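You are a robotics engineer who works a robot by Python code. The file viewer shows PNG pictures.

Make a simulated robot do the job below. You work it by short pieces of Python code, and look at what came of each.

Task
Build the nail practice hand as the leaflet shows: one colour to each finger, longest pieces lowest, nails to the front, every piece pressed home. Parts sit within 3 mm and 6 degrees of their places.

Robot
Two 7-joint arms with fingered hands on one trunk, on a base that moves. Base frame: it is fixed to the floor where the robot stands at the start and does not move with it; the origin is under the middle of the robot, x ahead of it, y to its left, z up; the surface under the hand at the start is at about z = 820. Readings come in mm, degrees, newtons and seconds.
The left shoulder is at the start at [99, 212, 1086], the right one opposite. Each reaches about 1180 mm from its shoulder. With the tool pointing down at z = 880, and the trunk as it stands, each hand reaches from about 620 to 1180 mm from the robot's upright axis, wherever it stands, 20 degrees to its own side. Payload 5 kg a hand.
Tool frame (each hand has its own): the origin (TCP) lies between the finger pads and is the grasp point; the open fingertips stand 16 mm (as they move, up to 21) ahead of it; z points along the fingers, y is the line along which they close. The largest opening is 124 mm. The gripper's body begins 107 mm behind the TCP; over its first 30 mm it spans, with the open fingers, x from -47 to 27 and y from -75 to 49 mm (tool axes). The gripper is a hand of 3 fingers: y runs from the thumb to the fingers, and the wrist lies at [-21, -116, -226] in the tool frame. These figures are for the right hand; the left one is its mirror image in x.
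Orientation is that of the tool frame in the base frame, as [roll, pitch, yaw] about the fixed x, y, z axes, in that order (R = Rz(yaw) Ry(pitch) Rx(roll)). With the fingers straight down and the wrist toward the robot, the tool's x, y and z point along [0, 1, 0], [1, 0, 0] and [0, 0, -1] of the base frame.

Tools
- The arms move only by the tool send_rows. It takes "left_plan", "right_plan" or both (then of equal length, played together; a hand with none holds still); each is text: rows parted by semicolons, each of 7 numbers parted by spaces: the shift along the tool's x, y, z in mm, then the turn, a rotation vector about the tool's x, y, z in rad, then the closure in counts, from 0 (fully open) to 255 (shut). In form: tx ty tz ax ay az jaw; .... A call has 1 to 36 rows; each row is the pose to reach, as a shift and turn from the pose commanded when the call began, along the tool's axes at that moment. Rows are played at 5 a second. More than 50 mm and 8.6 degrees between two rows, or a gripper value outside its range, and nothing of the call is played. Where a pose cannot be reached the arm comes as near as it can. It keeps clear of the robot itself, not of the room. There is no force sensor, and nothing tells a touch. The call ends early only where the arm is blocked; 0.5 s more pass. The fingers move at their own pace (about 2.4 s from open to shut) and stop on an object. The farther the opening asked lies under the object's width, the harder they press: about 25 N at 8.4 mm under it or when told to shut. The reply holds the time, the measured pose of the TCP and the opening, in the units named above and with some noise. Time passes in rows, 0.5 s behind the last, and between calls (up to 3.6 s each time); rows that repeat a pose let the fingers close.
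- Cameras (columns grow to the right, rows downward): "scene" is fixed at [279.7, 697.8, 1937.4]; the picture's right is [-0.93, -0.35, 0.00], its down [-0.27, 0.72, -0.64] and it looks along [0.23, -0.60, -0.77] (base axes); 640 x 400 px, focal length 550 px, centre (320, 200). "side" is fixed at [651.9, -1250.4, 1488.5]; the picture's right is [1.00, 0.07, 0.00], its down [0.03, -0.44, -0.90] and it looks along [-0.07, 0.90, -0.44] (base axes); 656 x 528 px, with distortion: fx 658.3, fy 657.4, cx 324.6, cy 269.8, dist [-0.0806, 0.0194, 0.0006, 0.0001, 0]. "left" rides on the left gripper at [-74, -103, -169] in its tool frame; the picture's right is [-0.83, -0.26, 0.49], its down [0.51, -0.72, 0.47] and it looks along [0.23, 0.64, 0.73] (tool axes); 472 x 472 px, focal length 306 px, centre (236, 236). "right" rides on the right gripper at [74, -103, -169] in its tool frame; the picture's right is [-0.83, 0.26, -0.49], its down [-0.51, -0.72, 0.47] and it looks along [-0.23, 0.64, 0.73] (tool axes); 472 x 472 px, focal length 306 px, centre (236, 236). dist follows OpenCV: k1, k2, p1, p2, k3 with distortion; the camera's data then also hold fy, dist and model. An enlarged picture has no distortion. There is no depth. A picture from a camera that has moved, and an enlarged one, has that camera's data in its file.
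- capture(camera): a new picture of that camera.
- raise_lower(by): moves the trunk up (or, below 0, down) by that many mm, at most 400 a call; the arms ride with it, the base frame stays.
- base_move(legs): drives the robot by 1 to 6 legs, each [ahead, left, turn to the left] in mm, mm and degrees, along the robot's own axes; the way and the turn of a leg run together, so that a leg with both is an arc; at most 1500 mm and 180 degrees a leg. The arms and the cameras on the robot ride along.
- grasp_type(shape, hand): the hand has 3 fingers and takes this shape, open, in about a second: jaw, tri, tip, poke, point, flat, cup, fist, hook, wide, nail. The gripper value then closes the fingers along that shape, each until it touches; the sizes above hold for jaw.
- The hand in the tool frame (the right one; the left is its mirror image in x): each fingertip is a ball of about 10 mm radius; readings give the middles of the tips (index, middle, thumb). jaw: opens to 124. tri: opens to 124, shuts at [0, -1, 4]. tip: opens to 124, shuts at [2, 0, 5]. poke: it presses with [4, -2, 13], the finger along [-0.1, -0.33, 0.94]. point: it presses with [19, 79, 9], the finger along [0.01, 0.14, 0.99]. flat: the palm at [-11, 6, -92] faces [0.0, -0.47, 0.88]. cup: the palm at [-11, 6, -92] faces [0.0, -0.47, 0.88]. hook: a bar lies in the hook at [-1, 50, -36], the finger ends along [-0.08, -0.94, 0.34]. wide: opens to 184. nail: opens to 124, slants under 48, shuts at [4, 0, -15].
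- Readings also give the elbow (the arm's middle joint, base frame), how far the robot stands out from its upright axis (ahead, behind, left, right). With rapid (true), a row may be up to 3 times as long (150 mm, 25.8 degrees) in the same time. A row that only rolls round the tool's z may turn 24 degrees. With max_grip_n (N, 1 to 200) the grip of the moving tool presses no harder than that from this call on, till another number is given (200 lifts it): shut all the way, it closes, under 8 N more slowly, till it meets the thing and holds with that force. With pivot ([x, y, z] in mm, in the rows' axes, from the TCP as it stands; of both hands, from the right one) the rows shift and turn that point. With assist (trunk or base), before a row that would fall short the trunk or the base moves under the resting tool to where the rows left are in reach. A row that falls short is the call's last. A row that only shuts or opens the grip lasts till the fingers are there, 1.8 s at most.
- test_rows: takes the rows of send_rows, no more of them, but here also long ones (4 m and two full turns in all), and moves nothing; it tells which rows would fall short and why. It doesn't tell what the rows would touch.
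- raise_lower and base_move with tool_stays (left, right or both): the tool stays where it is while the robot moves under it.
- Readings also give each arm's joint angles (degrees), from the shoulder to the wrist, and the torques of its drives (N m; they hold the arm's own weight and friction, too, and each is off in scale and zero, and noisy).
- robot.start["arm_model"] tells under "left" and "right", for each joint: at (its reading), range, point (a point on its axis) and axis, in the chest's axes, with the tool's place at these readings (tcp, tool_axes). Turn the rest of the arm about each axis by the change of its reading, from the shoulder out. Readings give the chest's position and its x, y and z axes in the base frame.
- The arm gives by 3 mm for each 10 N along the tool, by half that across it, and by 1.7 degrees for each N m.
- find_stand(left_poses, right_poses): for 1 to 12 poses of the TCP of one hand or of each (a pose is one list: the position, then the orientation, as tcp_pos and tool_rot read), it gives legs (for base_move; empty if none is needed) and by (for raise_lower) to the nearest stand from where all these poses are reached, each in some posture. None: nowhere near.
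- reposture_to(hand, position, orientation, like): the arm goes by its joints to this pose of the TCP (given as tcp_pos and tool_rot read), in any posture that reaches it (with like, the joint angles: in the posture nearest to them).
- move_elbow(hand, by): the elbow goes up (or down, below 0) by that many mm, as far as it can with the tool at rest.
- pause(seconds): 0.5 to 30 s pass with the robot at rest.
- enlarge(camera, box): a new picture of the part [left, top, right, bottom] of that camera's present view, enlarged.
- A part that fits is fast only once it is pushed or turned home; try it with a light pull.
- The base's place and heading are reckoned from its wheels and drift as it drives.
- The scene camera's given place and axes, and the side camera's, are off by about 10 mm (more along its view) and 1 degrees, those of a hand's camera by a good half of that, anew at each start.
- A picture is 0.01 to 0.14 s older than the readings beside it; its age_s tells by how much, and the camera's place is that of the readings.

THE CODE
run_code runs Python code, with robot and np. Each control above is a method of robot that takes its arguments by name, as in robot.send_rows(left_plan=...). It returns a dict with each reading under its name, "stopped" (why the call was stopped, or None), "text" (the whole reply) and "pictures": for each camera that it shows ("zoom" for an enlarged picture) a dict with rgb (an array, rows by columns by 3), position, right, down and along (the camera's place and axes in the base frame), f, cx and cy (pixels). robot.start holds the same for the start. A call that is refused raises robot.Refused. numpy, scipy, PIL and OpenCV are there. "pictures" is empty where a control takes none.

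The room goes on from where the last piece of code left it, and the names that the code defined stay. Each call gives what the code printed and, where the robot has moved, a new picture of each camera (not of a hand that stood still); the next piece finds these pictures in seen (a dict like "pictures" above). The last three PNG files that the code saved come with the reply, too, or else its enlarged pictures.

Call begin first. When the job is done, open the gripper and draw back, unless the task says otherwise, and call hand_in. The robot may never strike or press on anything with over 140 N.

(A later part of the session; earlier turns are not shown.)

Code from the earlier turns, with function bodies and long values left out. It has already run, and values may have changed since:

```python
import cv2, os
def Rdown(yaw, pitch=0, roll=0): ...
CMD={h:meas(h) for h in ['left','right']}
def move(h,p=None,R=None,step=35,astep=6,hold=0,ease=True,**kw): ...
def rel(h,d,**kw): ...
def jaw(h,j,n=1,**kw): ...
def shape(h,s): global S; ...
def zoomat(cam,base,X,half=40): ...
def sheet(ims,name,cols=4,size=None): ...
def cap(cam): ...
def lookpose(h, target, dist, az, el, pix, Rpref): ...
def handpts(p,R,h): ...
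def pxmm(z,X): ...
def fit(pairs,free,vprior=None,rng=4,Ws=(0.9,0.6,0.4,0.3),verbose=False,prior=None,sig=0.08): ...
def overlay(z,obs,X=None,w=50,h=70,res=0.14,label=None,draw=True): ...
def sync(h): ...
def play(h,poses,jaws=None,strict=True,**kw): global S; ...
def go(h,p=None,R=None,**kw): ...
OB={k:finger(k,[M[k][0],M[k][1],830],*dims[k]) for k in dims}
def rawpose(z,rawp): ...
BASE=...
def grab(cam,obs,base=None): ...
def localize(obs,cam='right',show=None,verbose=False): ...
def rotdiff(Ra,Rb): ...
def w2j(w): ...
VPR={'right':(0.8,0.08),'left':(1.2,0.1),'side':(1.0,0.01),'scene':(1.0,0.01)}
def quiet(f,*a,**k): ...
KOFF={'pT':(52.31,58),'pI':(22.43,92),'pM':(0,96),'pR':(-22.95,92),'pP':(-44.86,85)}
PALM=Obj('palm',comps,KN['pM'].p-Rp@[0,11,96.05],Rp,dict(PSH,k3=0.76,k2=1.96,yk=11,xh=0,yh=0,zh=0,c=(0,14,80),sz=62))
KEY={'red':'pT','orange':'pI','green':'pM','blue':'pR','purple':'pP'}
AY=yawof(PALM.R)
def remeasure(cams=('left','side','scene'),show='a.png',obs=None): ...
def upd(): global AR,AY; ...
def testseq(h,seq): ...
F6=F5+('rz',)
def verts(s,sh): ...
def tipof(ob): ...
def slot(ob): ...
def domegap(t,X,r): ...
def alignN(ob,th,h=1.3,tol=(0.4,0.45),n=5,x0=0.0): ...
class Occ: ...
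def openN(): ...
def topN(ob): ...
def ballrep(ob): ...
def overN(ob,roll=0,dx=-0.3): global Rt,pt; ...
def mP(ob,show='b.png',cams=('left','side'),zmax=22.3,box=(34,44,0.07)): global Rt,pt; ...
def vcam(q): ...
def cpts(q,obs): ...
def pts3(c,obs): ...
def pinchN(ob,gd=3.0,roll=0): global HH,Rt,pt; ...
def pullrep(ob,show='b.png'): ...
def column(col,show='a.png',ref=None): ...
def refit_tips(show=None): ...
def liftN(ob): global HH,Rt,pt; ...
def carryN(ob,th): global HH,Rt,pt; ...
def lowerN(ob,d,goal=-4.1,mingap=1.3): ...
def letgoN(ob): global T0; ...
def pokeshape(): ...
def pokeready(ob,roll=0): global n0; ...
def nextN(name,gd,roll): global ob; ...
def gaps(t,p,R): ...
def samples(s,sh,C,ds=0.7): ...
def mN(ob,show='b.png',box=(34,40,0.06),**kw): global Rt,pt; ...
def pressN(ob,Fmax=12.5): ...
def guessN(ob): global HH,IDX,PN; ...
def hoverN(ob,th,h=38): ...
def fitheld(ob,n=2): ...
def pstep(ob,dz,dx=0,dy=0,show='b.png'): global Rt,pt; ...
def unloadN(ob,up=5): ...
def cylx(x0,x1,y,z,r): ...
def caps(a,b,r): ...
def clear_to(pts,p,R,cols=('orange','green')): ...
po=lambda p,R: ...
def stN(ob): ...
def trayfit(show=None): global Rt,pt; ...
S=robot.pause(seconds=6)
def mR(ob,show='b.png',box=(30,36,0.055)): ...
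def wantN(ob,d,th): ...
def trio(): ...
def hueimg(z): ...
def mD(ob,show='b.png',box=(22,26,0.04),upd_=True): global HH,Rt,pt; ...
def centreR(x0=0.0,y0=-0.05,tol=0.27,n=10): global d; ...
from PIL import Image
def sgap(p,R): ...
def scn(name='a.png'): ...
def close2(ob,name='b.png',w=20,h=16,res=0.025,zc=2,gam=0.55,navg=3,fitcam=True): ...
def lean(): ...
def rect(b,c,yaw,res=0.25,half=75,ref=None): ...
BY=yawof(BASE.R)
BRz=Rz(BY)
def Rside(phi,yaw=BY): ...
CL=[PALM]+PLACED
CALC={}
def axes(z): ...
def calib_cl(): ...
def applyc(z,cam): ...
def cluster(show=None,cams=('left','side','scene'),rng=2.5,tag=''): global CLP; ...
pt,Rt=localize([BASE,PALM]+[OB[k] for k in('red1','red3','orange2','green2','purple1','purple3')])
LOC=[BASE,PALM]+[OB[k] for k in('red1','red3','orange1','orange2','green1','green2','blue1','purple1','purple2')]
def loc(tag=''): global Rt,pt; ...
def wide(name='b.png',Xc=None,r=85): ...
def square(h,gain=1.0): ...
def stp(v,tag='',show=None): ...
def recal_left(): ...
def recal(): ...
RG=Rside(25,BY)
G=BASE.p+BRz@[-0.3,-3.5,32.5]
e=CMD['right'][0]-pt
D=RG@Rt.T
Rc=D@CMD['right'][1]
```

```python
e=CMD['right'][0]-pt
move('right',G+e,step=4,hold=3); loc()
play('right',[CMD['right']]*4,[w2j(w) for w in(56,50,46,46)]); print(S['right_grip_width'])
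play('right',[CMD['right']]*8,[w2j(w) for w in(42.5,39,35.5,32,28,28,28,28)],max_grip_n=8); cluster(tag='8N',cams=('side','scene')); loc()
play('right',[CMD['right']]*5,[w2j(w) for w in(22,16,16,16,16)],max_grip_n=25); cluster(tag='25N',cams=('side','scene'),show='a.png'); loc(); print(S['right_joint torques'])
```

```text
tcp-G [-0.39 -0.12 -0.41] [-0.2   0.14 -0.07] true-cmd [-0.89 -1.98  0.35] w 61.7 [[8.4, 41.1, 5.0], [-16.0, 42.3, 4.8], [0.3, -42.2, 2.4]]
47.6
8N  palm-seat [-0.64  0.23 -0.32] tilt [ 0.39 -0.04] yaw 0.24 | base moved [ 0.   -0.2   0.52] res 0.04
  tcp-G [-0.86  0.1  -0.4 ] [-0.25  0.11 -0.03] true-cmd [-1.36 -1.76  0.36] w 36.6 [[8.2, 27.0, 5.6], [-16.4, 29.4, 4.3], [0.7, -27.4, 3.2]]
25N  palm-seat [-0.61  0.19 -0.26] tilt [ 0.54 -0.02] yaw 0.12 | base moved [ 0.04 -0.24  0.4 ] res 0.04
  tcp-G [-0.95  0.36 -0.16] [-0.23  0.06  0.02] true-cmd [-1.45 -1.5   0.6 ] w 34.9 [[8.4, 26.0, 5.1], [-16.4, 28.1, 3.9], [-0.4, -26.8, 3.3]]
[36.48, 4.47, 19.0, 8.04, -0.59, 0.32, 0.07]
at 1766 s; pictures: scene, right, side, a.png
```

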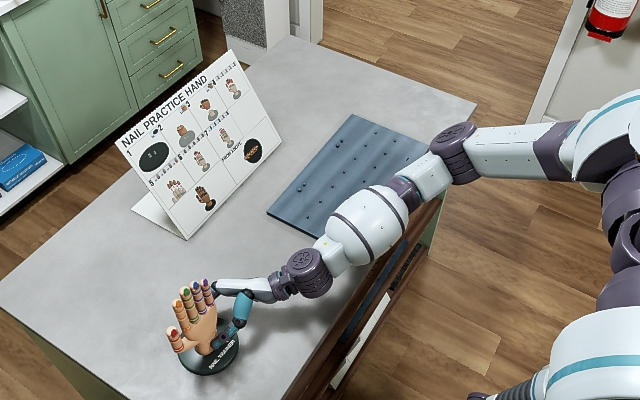

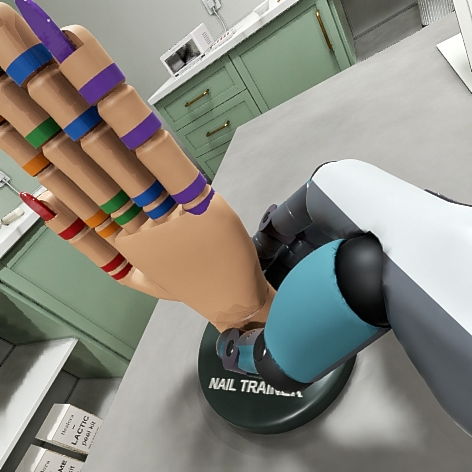

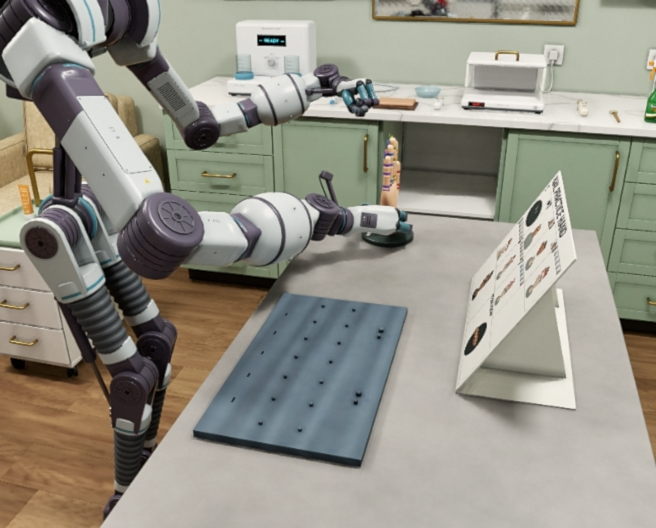

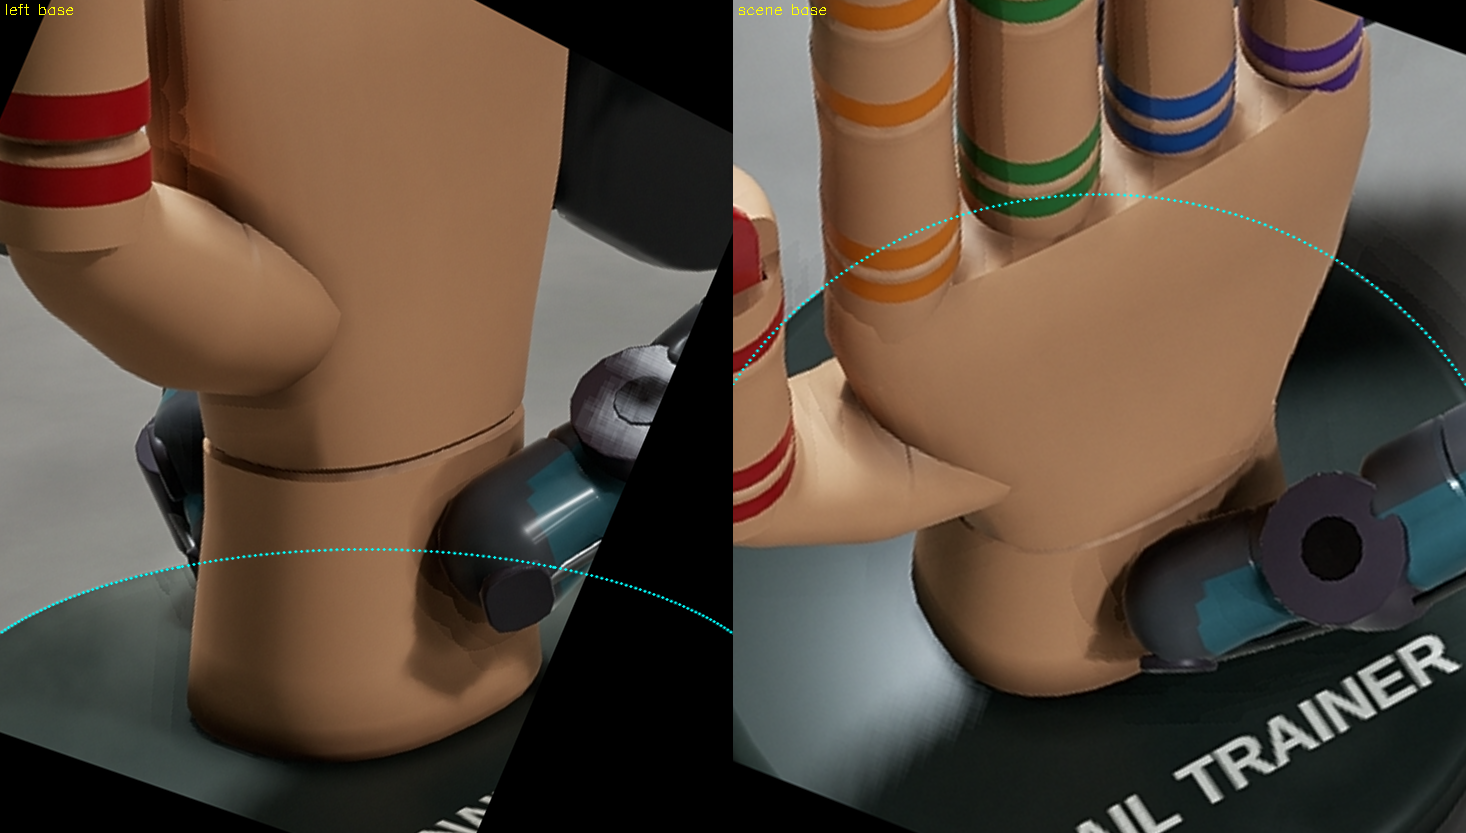

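```python
def stp(v,tag='',show=None):
    rel('right',BRz@np.array(v,float),step=1.3,ease=False,hold=3); cluster(tag=tag,show=show,cams=('side','scene')); pt_,Rt_=localize(LOC); globals().update(pt=pt_,Rt=Rt_)
    print('      tcp-G',BRz.T@(pt-G),'true-cmd',BRz.T@(pt-CMD['right'][0]),'torques',S['right_joint torques'][:4])
for i in range(4): stp([0,0,-2.2],'press',show='a.png' if i==3 else None)
robot.pause(seconds=1.0)
stp([0,0,4.0],'unload'); stp([0,0,3.8],'neutral')
```

```text
press  palm-seat [-0.86  0.62 -0.14] tilt [ 0.35 -0.04] yaw 0.07 | base moved [ 0.03 -0.15 -0.52] res 0.04
      tcp-G [-1.11  0.7  -0.32] true-cmd [-1.61 -1.16  2.64] torques [33.29, 5.4, 16.13, 5.92]
press  palm-seat [-0.87  0.63 -0.15] tilt [ 0.36 -0.04] yaw 0.07 | base moved [ 0.22 -0.17 -2.05] res 0.04
      tcp-G [-1.18  0.62 -0.78] true-cmd [-1.68 -1.24  4.38] torques [30.52, 6.24, 13.82, 4.57]
press  palm-seat [-0.85  0.61 -0.14] tilt [ 0.36 -0.02] yaw 0.06 | base moved [ 0.03 -0.25  0.37] res 0.04
      tcp-G [-1.02  0.66 -1.11] true-cmd [-1.52 -1.2   6.25] torques [28.35, 7.71, 11.72, 2.88]
press  palm-seat [-0.84  0.62 -0.15] tilt [ 0.35 -0.03] yaw 0.07 | base moved [ 0.11 -0.1  -1.72] res 0.04
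      tcp-G [-0.81  0.41 -1.63] true-cmd [-1.31 -1.45  7.93] torques [25.74, 8.22, 9.15, 1.69]
unload  palm-seat [-0.84  0.61 -0.15] tilt [ 0.33 -0.05] yaw 0.07 | base moved [ 0.07 -0.26  0.36] res 0.04
      tcp-G [-0.95  0.36 -0.86] true-cmd [-1.45 -1.5   4.7 ] torques [32.04, 6.5, 14.4, 5.03]
neutral  palm-seat [-0.85  0.61 -0.15] tilt [ 0.33 -0.05] yaw 0.08 | base moved [ 0.06 -0.17 -0.57] res 0.04
      tcp-G [-0.86  0.55 -0.12] true-cmd [-1.36 -1.31  1.63] torques [36.08, 5.05, 18.85, 7.16]
at 1775 s; pictures: scene, side, a.png
```

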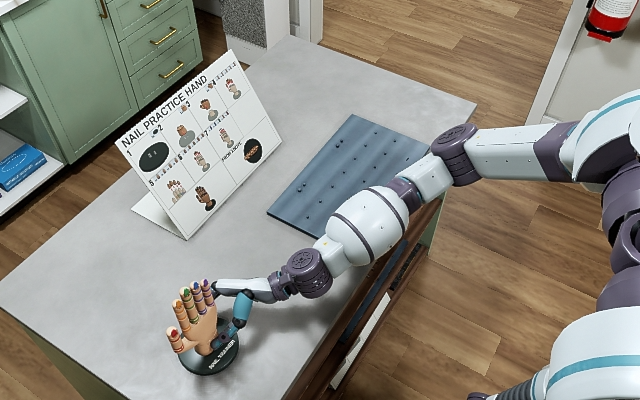

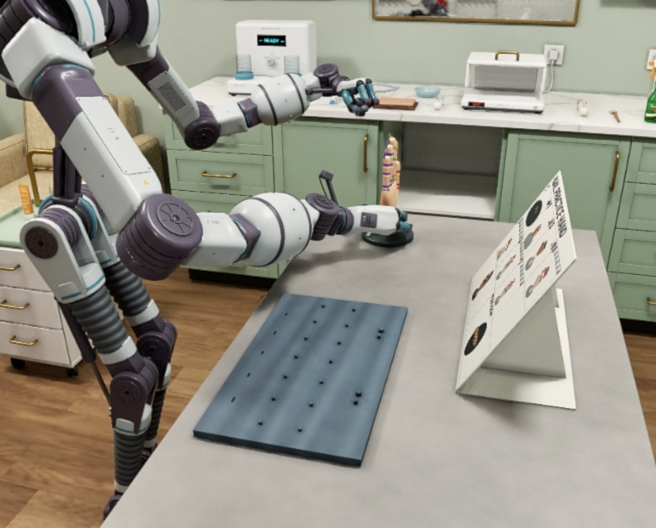

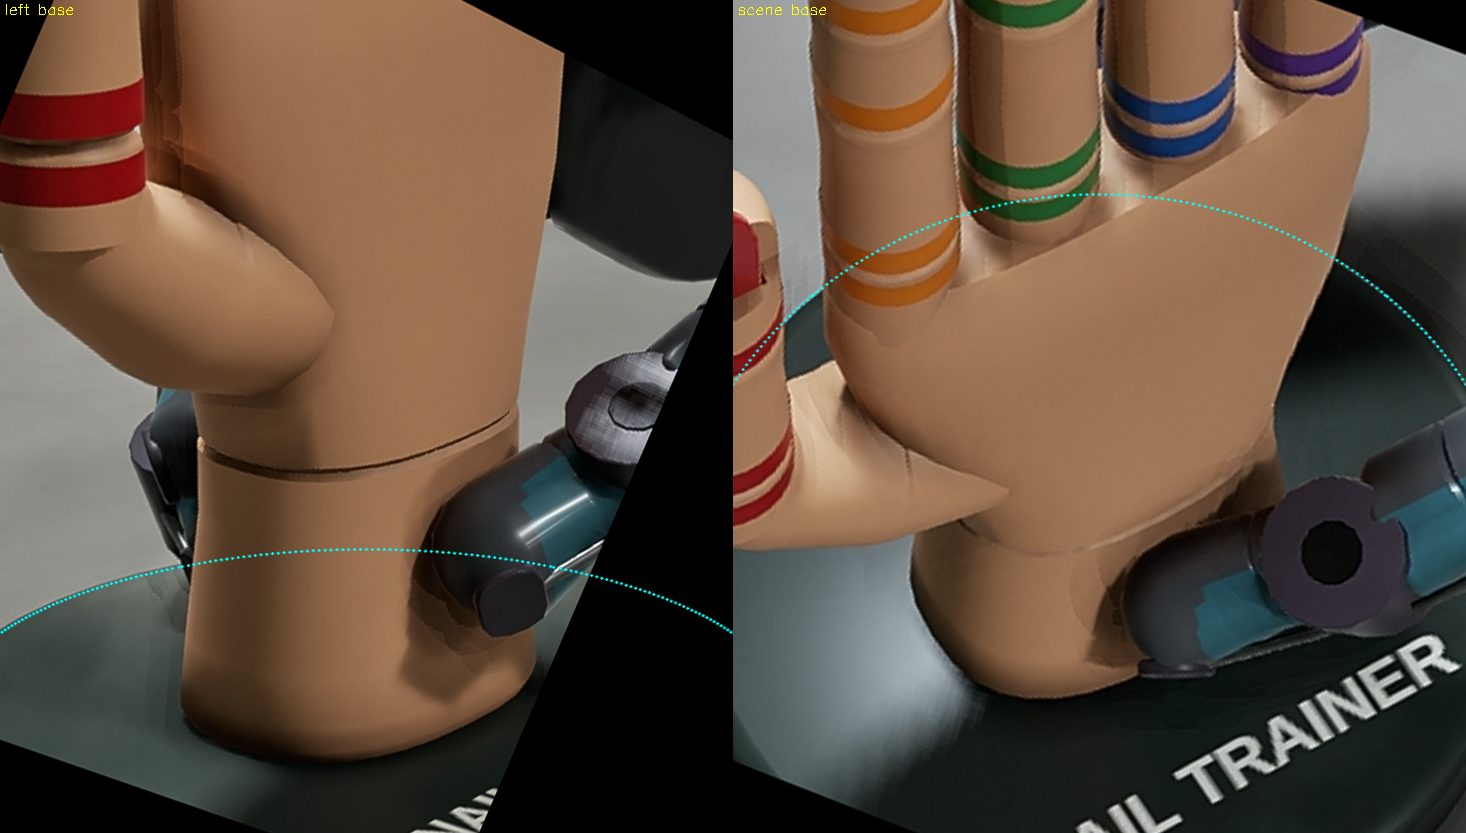

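```python
stp([0,0,1.8],'pull'); stp([0,0,1.5],'pull'); stp([0,0,1.3],'pull',show='a.png')
```

```text
pull  palm-seat [-0.86  0.62 -0.15] tilt [ 0.33 -0.05] yaw 0.09 | base moved [ 0.17 -0.14 -1.82] res 0.03
      tcp-G [-0.94  0.63  0.17] true-cmd [-1.44 -1.23  0.13] torques [38.34, 5.26, 20.03, 8.7]
pull  palm-seat [-0.86  0.62 -0.16] tilt [ 0.33 -0.05] yaw 0.09 | base moved [ 0.22 -0.17 -1.38] res 0.03
      tcp-G [-1.06  0.65  0.48] true-cmd [-1.56 -1.21 -1.07] torques [38.68, 4.27, 20.99, 9.03]
pull  palm-seat [-0.86  0.61 -0.15] tilt [ 0.34 -0.04] yaw 0.09 | base moved [ 0.21 -0.17 -1.2 ] res 0.04
      tcp-G [-1.04  0.62  0.57] true-cmd [-1.54 -1.24 -2.28] torques [40.07, 3.91, 21.97, 9.73]
at 1778 s; pictures: scene, side, a.png
```

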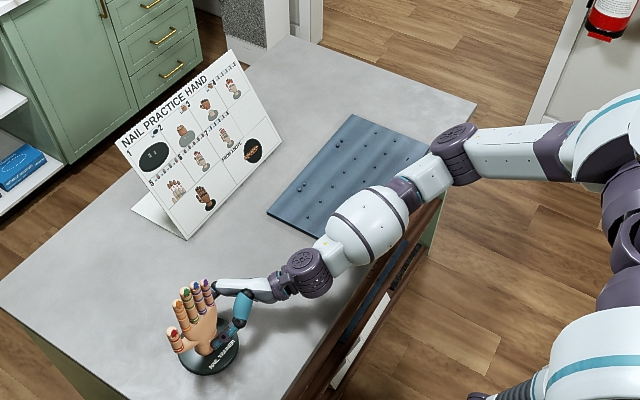

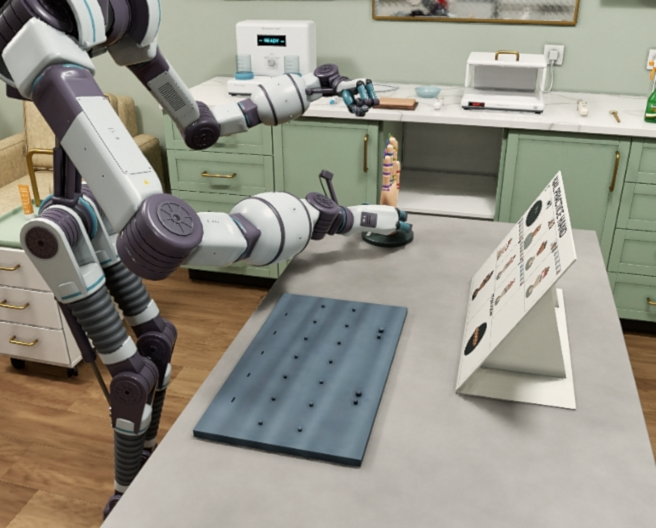

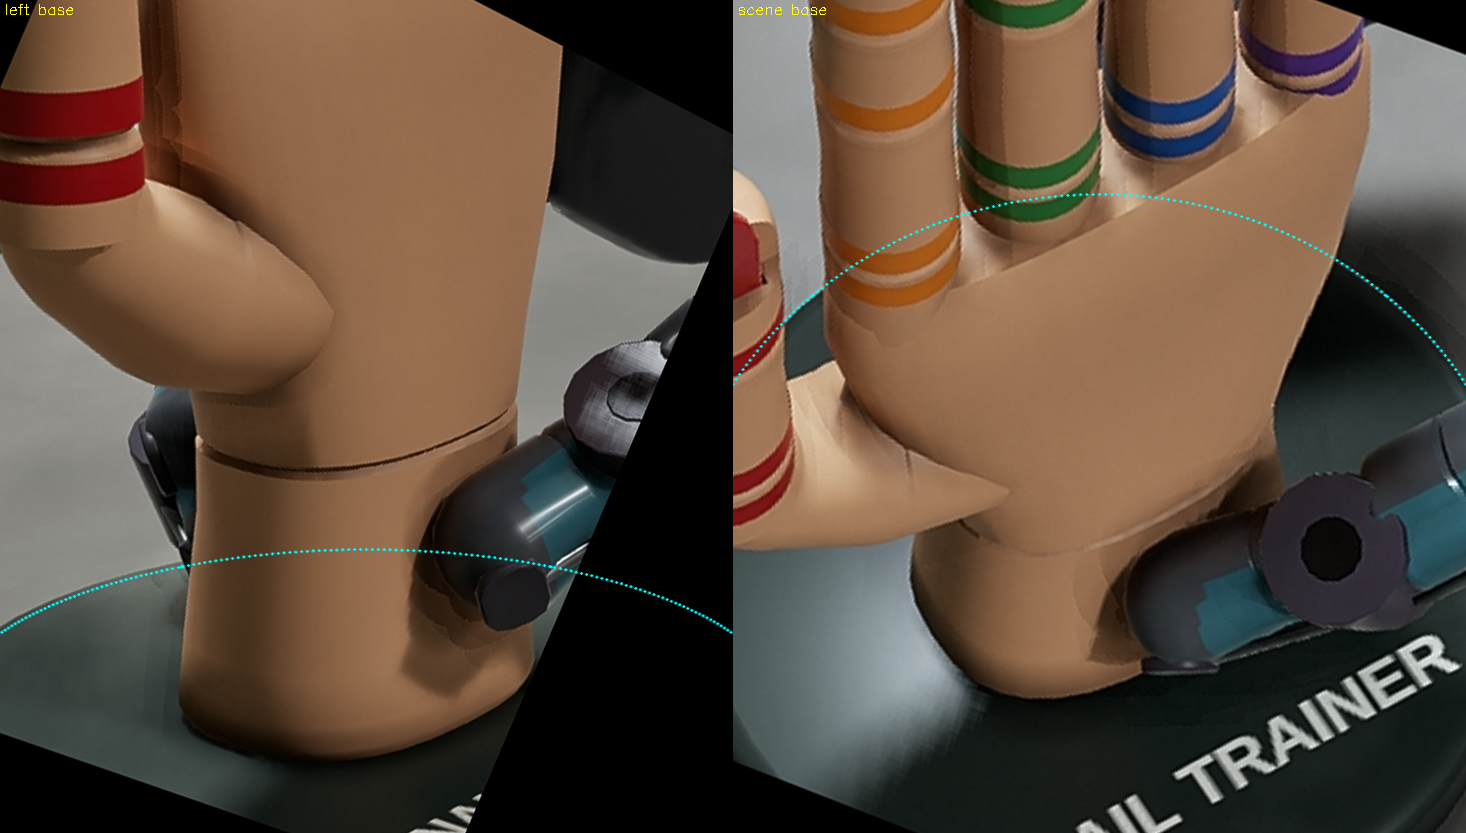

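```python
stp([0,0,-3.2],'neutral'); stp([0,0,-3.2],'press'); stp([0,0,3.0],'neutral')
play('right',[CMD['right']]*10,[w2j(w) for w in(24,30,34,38,42,46,52,58,64,64)],max_grip_n=25); print(S['right_grip_width'])
cluster(tag='free',cams=('side','scene'))
rel('right',[0,0,14],step=5,hold=1)
rel('right',BRz@[0,-135,10],step=15,hold=2); sync('right')
cluster(tag='free',cams=('side','scene'))
```

```text
neutral  palm-seat [-0.84  0.61 -0.15] tilt [ 0.34 -0.04] yaw 0.08 | base moved [ 0.08 -0.18 -0.68] res 0.03
      tcp-G [-1.06  0.53  0.05] true-cmd [-1.56 -1.33  0.41] torques [35.95, 5.04, 18.69, 7.77]
press  palm-seat [-0.87  0.62 -0.15] tilt [ 0.36 -0.05] yaw 0.07 | base moved [ 0.14 -0.12 -1.69] res 0.03
      tcp-G [-1.18  0.31 -0.66] true-cmd [-1.68 -1.55  2.9 ] torques [31.32, 6.85, 14.2, 5.9]
neutral  palm-seat [-0.85  0.62 -0.15] tilt [ 0.35 -0.05] yaw 0.08 | base moved [ 0.1  -0.2  -0.69] res 0.04
      tcp-G [-1.09  0.43 -0.16] true-cmd [-1.59 -1.43  0.4 ] torques [35.95, 5.15, 18.31, 7.83]
62.2
free  palm-seat [-0.84  0.63 -0.14] tilt [ 0.32 -0.03] yaw 0.09 | base moved [ 0.04 -0.15  0.3 ] res 0.04
free  palm-seat [-0.85  0.62 -0.15] tilt [ 0.32 -0.03] yaw 0.08 | base moved [-0.34  0.05  0.22] res 0.04
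at 1789 s; pictures: scene, right, side, 10010_zoom.png, 10011_zoom.png, 10012_zoom.png
```

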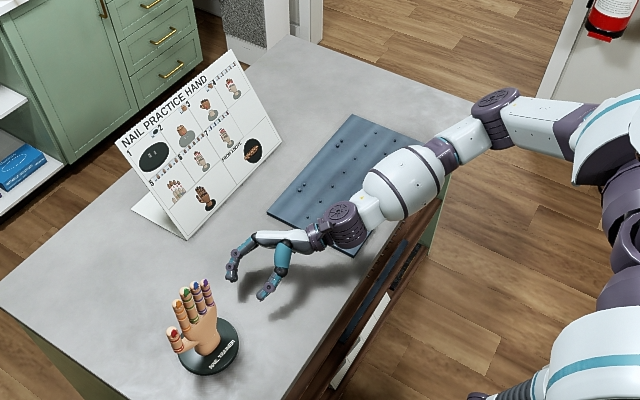

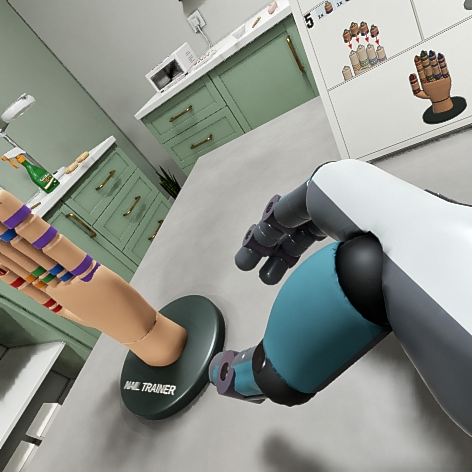

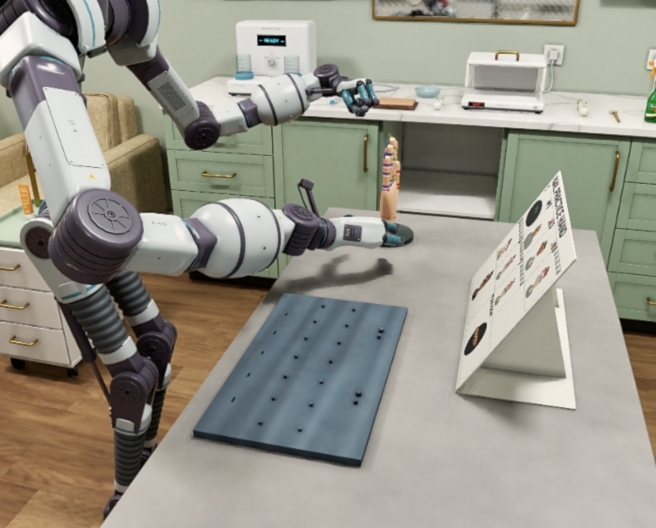

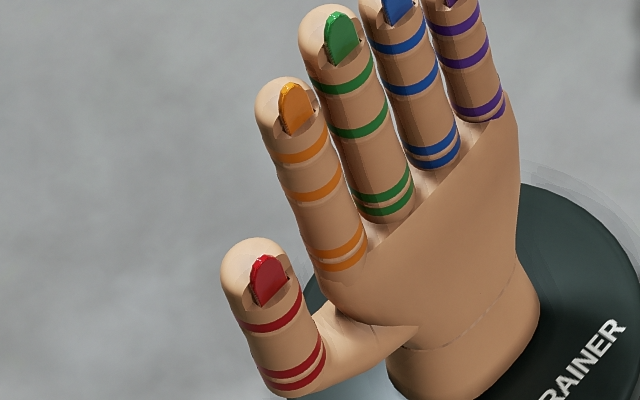

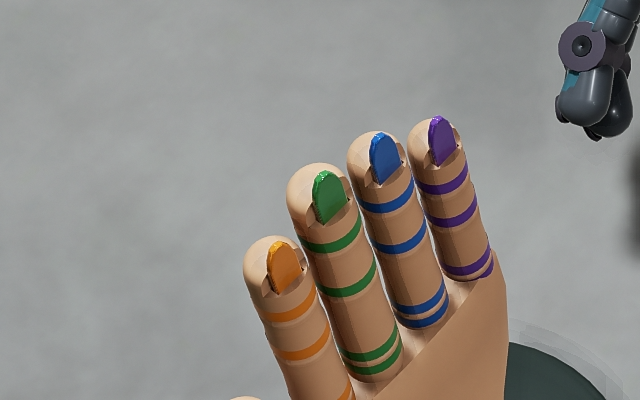

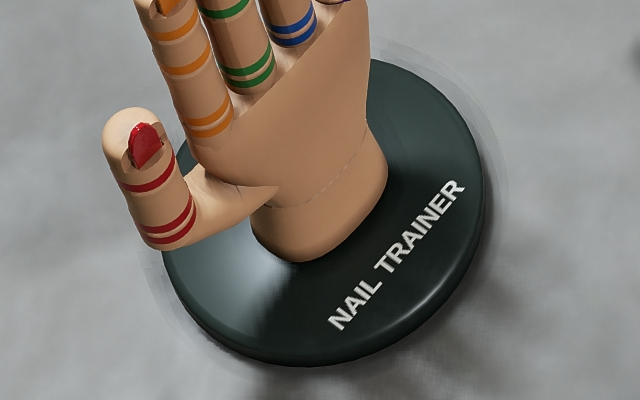

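```python
rel('right',[0,-20,130],step=20,hold=1)
go('right',[560,110,1080],Rdown(0),step=25)
upd(); X=BASE.p+[0,5,165]
p,R=lookpose('right',X,300,180+AY,20,(130,150),Rdown(0)); hp=handpts(p,R,'right'); print(p,hp.round().tolist())
jaw('right',w2j(30),5)
tx=testseq('right',[([520,150,1080],Rdown(0)),(p,R)]); print(tx[:200])
if tx.startswith('every') and hp[:3,0].max()<630:
    go('right',[520,150,1080],Rdown(0),step=25); go('right',p,R,step=20,hold=3)
    remeasure(cams=('left','side','scene','right'),show=None); upd(); print('AY',AY,'base',BY,BRz.T@(PALM.p-BASE.p))
    refit_tips(); refit_tips()
```

```text
[ 541.59  192.01 1004.52] [[547.0, 188.0, 991.0], [482.0, 211.0, 973.0], [601.0, 173.0, 1036.0], [352.0, 271.0, 1155.0], [419.0, 338.0, 1096.0], [505.0, 222.0, 1093.0]]
every row is in reach
right fingertips at the last pose, as now bent (base frame): [[568.0, 192.0, 1010.0], [559.0, 170.0, 1014.0], [521.0, 198.0, 990.0]]
{1678: array([-0.5 , -0.76, -1.31, -0.01,  0.06,  0.01]), 1679: array([ 0.07, -0.05, -0.03, -0.  ,  0.  ,  0.  ]), 1680: array([-0.27,  0.29, -1.43,  0.01, -0.01, -0.  ]), 1681: array([-0.46, -0.93, -0.58, -0.08, -0.15, -0.01])}
palm moved [ 0.22  0.3  -0.03] [-0.04 -0.12  0.04] [('le', 165, 204), ('si', 68, 85), ('sc', 113, 134), ('ri', 162, 178)]
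red1 moved [-0.02  0.36 -0.01] [-0.19  0.01  0.  ] [('le', 132, 147), ('si', 47, 61), ('sc', 120, 128), ('ri', 159, 169)]
orange1 moved [-0.02  0.38 -0.03] [-0.11 -0.09 -0.  ] [('le', 120, 139), ('si', 26, 35), ('sc', 99, 131), ('ri', 164, 170)]
green1 moved [-0.01  0.35 -0.1 ] [ 0.15  0.12 -0.  ] [('le', 89, 99), ('si', 0, 0), ('sc', 78, 96), ('ri', 158, 165)]
blue1 moved [ 0.05  0.29 -0.09] [-0.03 -0.02 -0.  ] [('le', 83, 92), ('si', 26, 37), ('sc', 86, 109), ('ri', 153, 157)]
purple1 moved [ 0.03  0.28 -0.04] [-0.02 -0.11 -0.  ] [('le', 67, 80), ('si', 85, 129), ('sc', 96, 104), ('ri', 130, 133)]
orange2 moved [ 0.    0.38 -0.05] [-0.   -0.12  0.  ] [('le', 91, 120), ('si', 41, 53), ('sc', 78, 85), ('ri', 117, 120)]
green2 moved [ 0.01  0.37 -0.12] [0.22 0.1  0.  ] [('le', 60, 69), ('si', 19, 43), ('sc', 72, 80), ('ri', 114, 117)]
blue2 moved [ 0.    0.33 -0.09] [ 0.12  0.01 -0.  ] [('le', 57, 66), ('si', 26, 48), ('sc', 78, 84), ('ri', 106, 109)]
purple2 moved [ 0.04  0.25 -0.05] [-0.24 -0.08 -0.  ] [('le', 48, 62), ('si', 64, 99), ('sc', 70, 75), ('ri', 90, 99)]
red3 moved [ 0.01  0.38 -0.07] [-0.07  0.08  0.  ] [('le', 144, 187), ('si', 77, 117), ('sc', 211, 232), ('ri', 225, 239)]
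orange3 moved [ 0.03  0.36 -0.01] [-0.27 -0.19 -0.  ] [('le', 125, 135), ('si', 54, 72), ('sc', 173, 196), ('ri', 180, 186)]
green3 moved [ 0.06  0.34 -0.05] [ 0.05 -0.24 -0.  ] [('le', 82, 93), ('si', 41, 88), ('sc', 178, 200), ('ri', 156, 164)]
blue3 moved [ 0.09  0.26 -0.09] [-0.14 -0.1  -0.  ] [('le', 73, 79), ('si', 31, 115), ('sc', 154, 170), ('ri', 150, 163)]
purple3 moved [ 0.05  0.23 -0.08] [-0.1  -0.08  0.  ] [('le', 77, 84), ('si', 86, 154), ('sc', 147, 165), ('ri', 165, 172)]
base moved [-0.07  0.34  0.  ] [0. 0. 0.] [('le', 122, 134), ('si', 132, 261), ('sc', 138, 180), ('ri', 194, 194)]
   red1 vs knuckle [0.01 0.12 0.09] tilt [-0.02 -0.05]
   orange1 vs knuckle [-0.09  0.08  0.13] tilt [-0.17 -0.08]
   green1 vs knuckle [-0.08 -0.06  0.13] tilt [-0.08  0.18]
   blue1 vs knuckle [-0.02 -0.08  0.14] tilt [-0.1   0.07]
   purple1 vs knuckle [-0.03 -0.12  0.19] tilt [0.07 0.01]
   orange2 vs knuckle [-0.14  0.12 39.25] tilt [-0.28 -0.07]
   green2 vs knuckle [-0.15  0.01 43.27] tilt [-0.26  0.12]
   blue2 vs knuckle [-0.16 -0.03 40.31] tilt [-0.26  0.13]
   purple2 vs knuckle [-0.13 -0.1  32.35] tilt [-0.15  0.05]
   red3 vs knuckle [-0.03  0.18 34.08] tilt [-0.16 -0.06]
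   orange3 vs knuckle [-0.19  0.1  64.28] tilt [-0.38 -0.  ]
   green3 vs knuckle [-0.21  0.05 71.28] tilt [-0.27  0.04]
   blue3 vs knuckle [-0.15  0.01 66.32] tilt [-0.37 -0.18]
   purple3 vs knuckle [-0.16 -0.02 53.44] tilt [ 0.02 -0.83]
AY -14.042208487779753 base -14.16577315662001 [-0.49  0.75 44.54]
red3 vs palm [ 0.05 -0.19 -1.35] sd rz 0.25
orange3 vs palm [ 0.01 -0.3  -1.61] sd rz 0.34
green3 vs palm [-0.06 -0.21 -1.68] sd rz 0.32
blue3 vs palm [ 0.08 -0.3  -1.23] sd rz 0.36
purple3 vs palm [ 0.79 -0.41 -0.3 ] sd rz 0.35
red3 vs palm [ 0.03 -0.2  -1.35] sd rz 0.25
orange3 vs palm [ 0.03 -0.28 -1.63] sd rz 0.34
green3 vs palm [-0.04 -0.2  -1.67] sd rz 0.32
blue3 vs palm [ 0.09 -0.34 -1.3 ] sd rz 0.36
purple3 vs palm [ 0.79 -0.42 -0.35] sd rz 0.35
at 1801 s; pictures: scene, right, side, 10098_zoom.png, 10099_zoom.png, 10100_zoom.png
```

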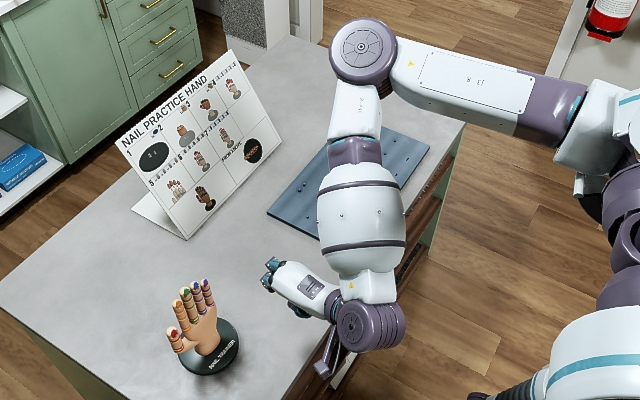

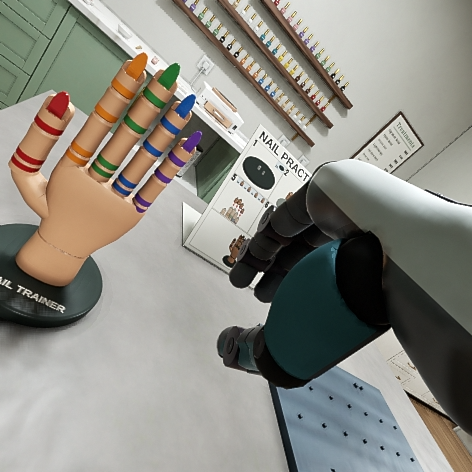

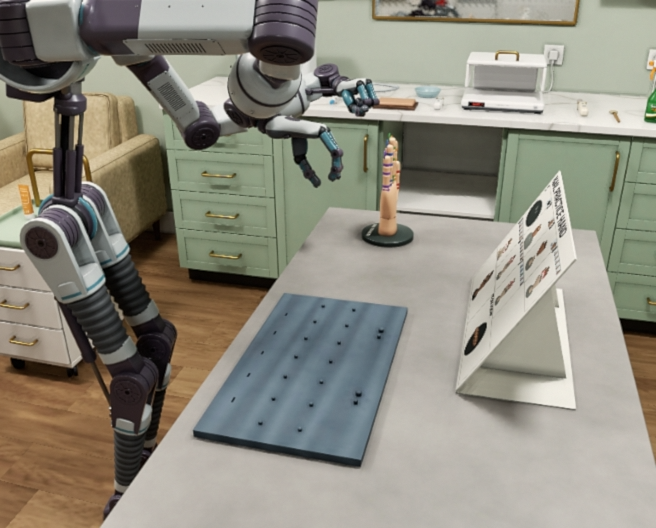

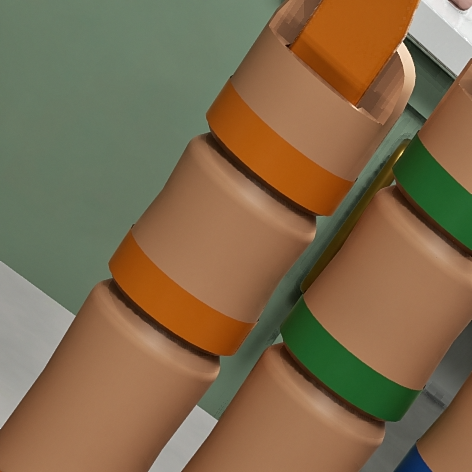

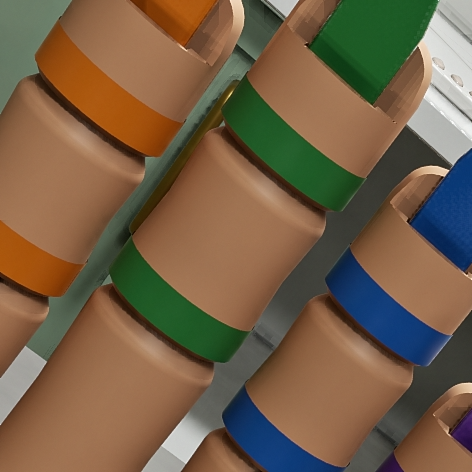

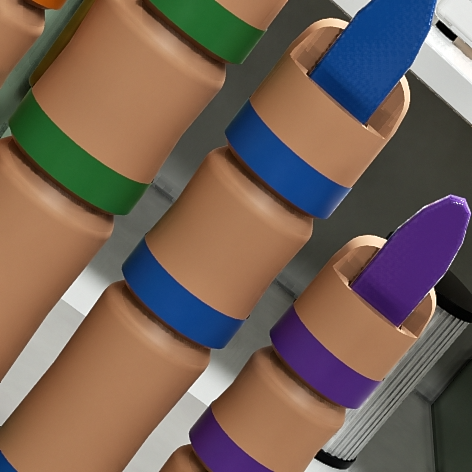

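```python
NL=[OB[c+'N'] for c in('red','orange','green','blue','purple')]; TP=[tipof(n_) for n_ in NL]
for n_ in NL:
    s_,Rs_=slot(n_); n_.p=s_+Rs_@[0,0,-4.05]; n_.R=Rs_.copy(); n_.sh['zmin']=5.3; n_.sh.pop('zmax',None); n_.comps[0].cls=n_.name[:-1]
ps=[]
for cam in('left','side','scene','right'): ps+=grab(cam,NL+TP+[OB['orange2'],OB['purple2'],OB['red1']])
res=fit(ps,{n_.name:list(F6) for n_ in NL},{z['view']:{'left':(2,0.15),'right':(1.5,0.15),'side':(0.3,0.005),'scene':(1.5,0.01)}[z['cam']] for z,_ in ps},rng=1.5,prior={n_.name:dict(x=0.7,y=0.7,z=0.7,rx=2,ry=2,rz=2) for n_ in NL})
for n_ in NL:
    s_,Rs_=slot(n_); y_,z_=KOFF[KEY[n_.name[:-1]]]
    print(n_.name,'foot-slot',Rs_.T@(n_.p-s_),'rot vs palm',rotdiff(n_.R,PALM.R),'top vs knuckle',PALM.R.T@(n_.p+n_.R@[0,0,25]-PALM.p)-[0,y_+11,z_])
zr=[z for z,_ in ps if z['cam']=='right'][0]; b=cap('right'); z=zoomat('right',b,BASE.p+[0,12,185],105); rawpose(z,zr)
bs=cap('scene'); zl=robot.enlarge(camera='scene',box=[110,45,290,245])['pictures']['zoom']
sheet([overlay(z,[],BASE.p+[0,12,185],150,150,0.16)],'a.png')
Image.fromarray(cv2.resize(zl['rgb'],None,fx=2,fy=2,interpolation=cv2.INTER_CUBIC)).save('b.png')
```

```text
redN foot-slot [ 0.09  0.   -4.  ] rot vs palm [-0.13 -0.56 -0.76] top vs knuckle [-6.5   0.3  71.13]
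orangeN foot-slot [ 0.12  0.3  -4.02] rot vs palm [ 0.91 -0.85 -2.97] top vs knuckle [ -5.73   0.06 101.25]
greenN foot-slot [-0.1   0.   -3.88] rot vs palm [-0.12 -0.05 -3.72] top vs knuckle [ -5.94   0.27 108.4 ]
blueN foot-slot [-0.15  0.05 -4.14] rot vs palm [ 0.08  0.04 -1.83] top vs knuckle [ -5.38   0.11 103.19]
purpleN foot-slot [ 0.08  0.07 -4.05] rot vs palm [ 1.17 -0.63 -2.38] top vs knuckle [-4.92 -0.65 90.43]
at 1801 s; pictures: a.png, b.png
```

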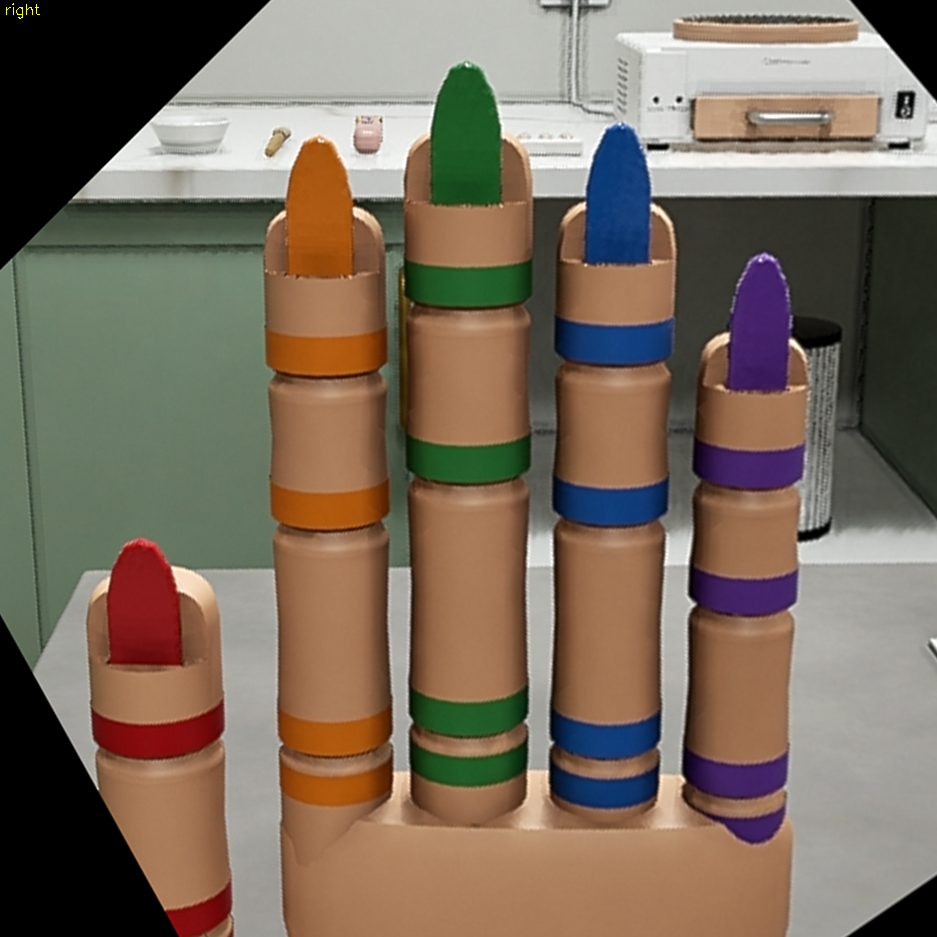

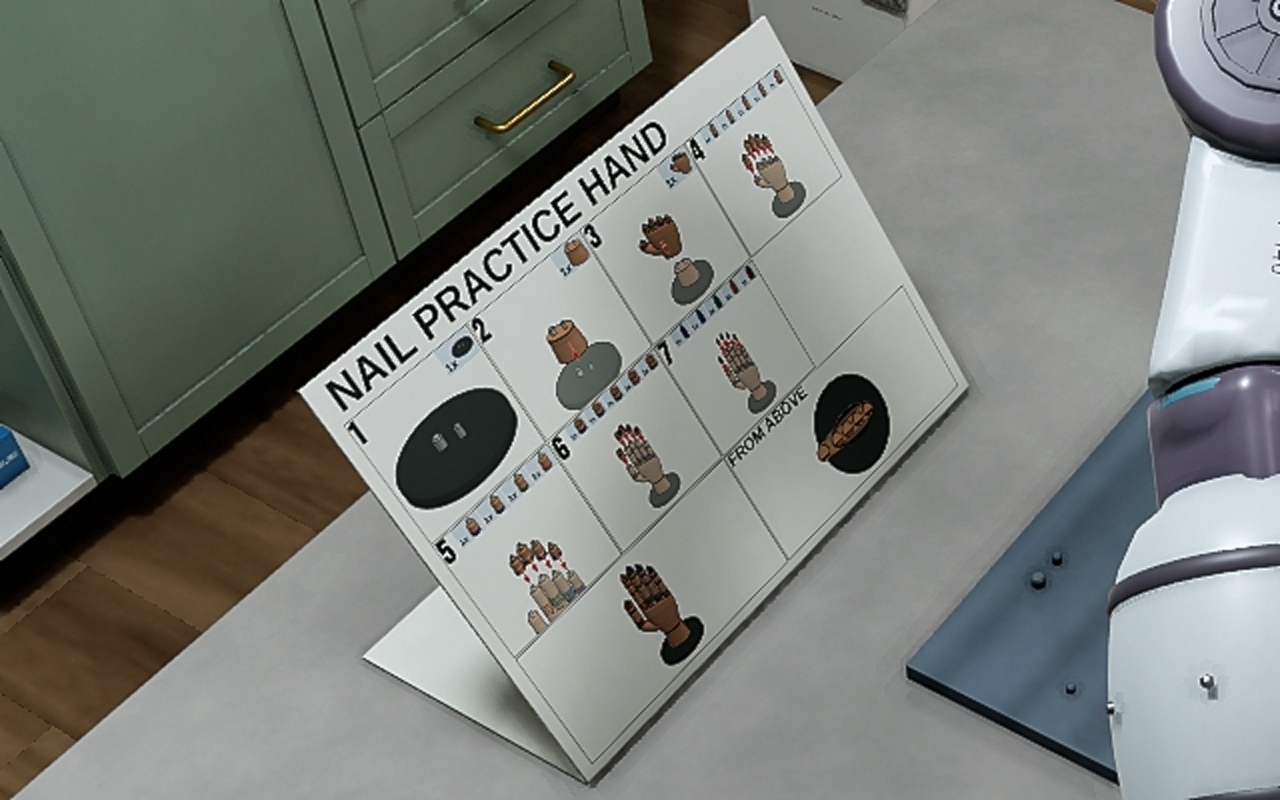

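```python
def nominal(col):
    y_,z_=KOFF[KEY[col]]; t=OB[col+'3'].copy(); o2=OB[col+'2']; t.R=PALM.R.copy(); t.p=o2.p+PALM.R@[0,0,o2.sh['H']+0.05]
    n_=OB[col+'N'].copy(); n_.R=t.R.copy(); n_.p=t.p+t.R@[-(t.sh['xc']+t.sh['xs'])/2,0,t.sh['hs']-4.05]; return t,n_,o2
ims=[]
for cam in('right','side'):
  for col in(('purple','blue') if cam=='right' else ('purple',)):
    t,n_,o2=nominal(col); b=cap(cam); ps=grab(cam,[OB[k] for k in('purple2','purple1','blue2','green2','blue3','green3','orange3')],b); fit(ps,{},{b['view']:VPR[cam]},rng=2)
    Xc=t.p+[0,0,13]; z=zoomat(cam,b,Xc,int(max(36*pxmm(b,Xc),b['rgb'].shape[0]/12+1))); rawpose(z,ps[0][0]); z['rgb']=(255*(z['rgb']/255.)**0.75).astype(np.uint8)
    ims.append(overlay(z,[t,n_,o2],Xc,28,56,0.05))
sheet(ims,'a.png',3)
print(OB['purple3'].sh, OB['blue3'].sh, OB['purple2'].sh)
```

```text
{'R': 8.8, 'cb': 1.0, 'hb': 7, 'hs': 16.05, 'H': 24, 'dh': 9.2, 'pw': 2.8, 'xc': np.float64(3.120460244629112), 'xs': np.float64(6.2581366385774855), 'ws': np.float64(10.101163021742018), 'sz': 20} {'R': 9.3, 'cb': 1.0, 'hb': 7, 'hs': 16.05, 'H': 25, 'dh': 9.2, 'pw': 2.8, 'xc': np.float64(3.408820772459945), 'xs': np.float64(6.611783535185502), 'ws': np.float64(10.708639425113375), 'sz': 20} {'R': 8.8, 'H': 21, 'cb': 1.0, 'hb': 7, 'wa': 0.945, 't1': 3.9, 't2': 2.0, 't3': 0.7, 'rp': 3.45, 'hp': 8.05, 'ch': 1.38}
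at 1801 s; pictures: a.png
```

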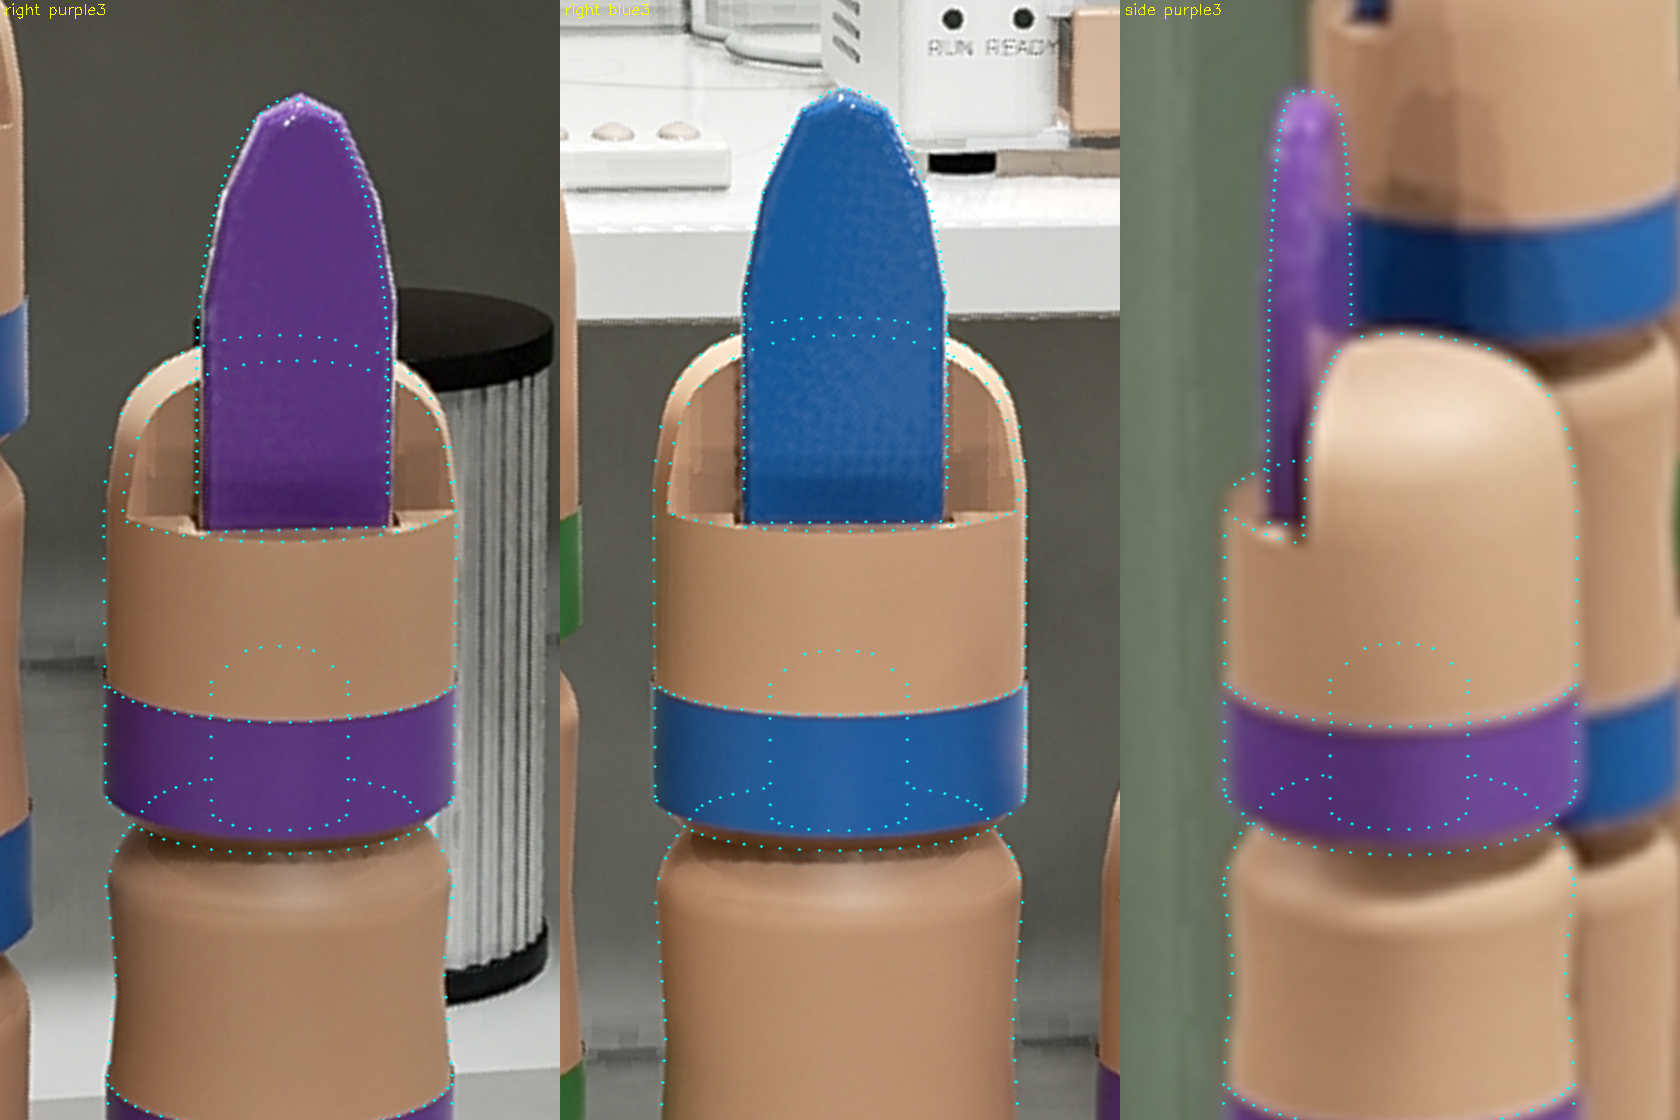

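```python
go('right',[520,120,1100],Rdown(0),step=25)
print(testseq('right',[([560,-80,1150],Rdown(0))])[:60])
go('right',[560,-80,1150],Rdown(0),step=30)
jaw('right',0,8,max_grip_n=200)
shape('left','jaw'); jaw('left',0,4)
robot.pause(seconds=3)
print(S['left_grip_width'],S['right_grip_width'],S['left_tcp_pos'],S['right_tcp_pos'])
cluster(tag='final',cams=('side','scene')); cluster(tag='final',cams=('side','scene'))
ims=[]
for cam in('scene','left'):
    b=cap(cam); Xc=BASE.p+[0,5,120]; z=zoomat(cam,b,Xc,int(165*pxmm(b,Xc))); ims.append(overlay(z,[],Xc,220,300,0.33))
sheet(ims,'a.png',2)
```

```text
every row is in reach
right fingertips at the last pose, as 
122.9 119.2 [644.3, 674.6, 1027.7] [559.8, -79.6, 1150.6]
final  palm-seat [-0.61  0.53 -0.13] tilt [0.19 0.  ] yaw 0.12 | base moved [ 0.17 -0.44  0.07] res 0.03
final  palm-seat [-0.63  0.53 -0.12] tilt [0.19 0.01] yaw 0.10 | base moved [ 0.15 -0.44  0.08] res 0.04
at 1817 s; pictures: scene, right, left, side, a.png
```

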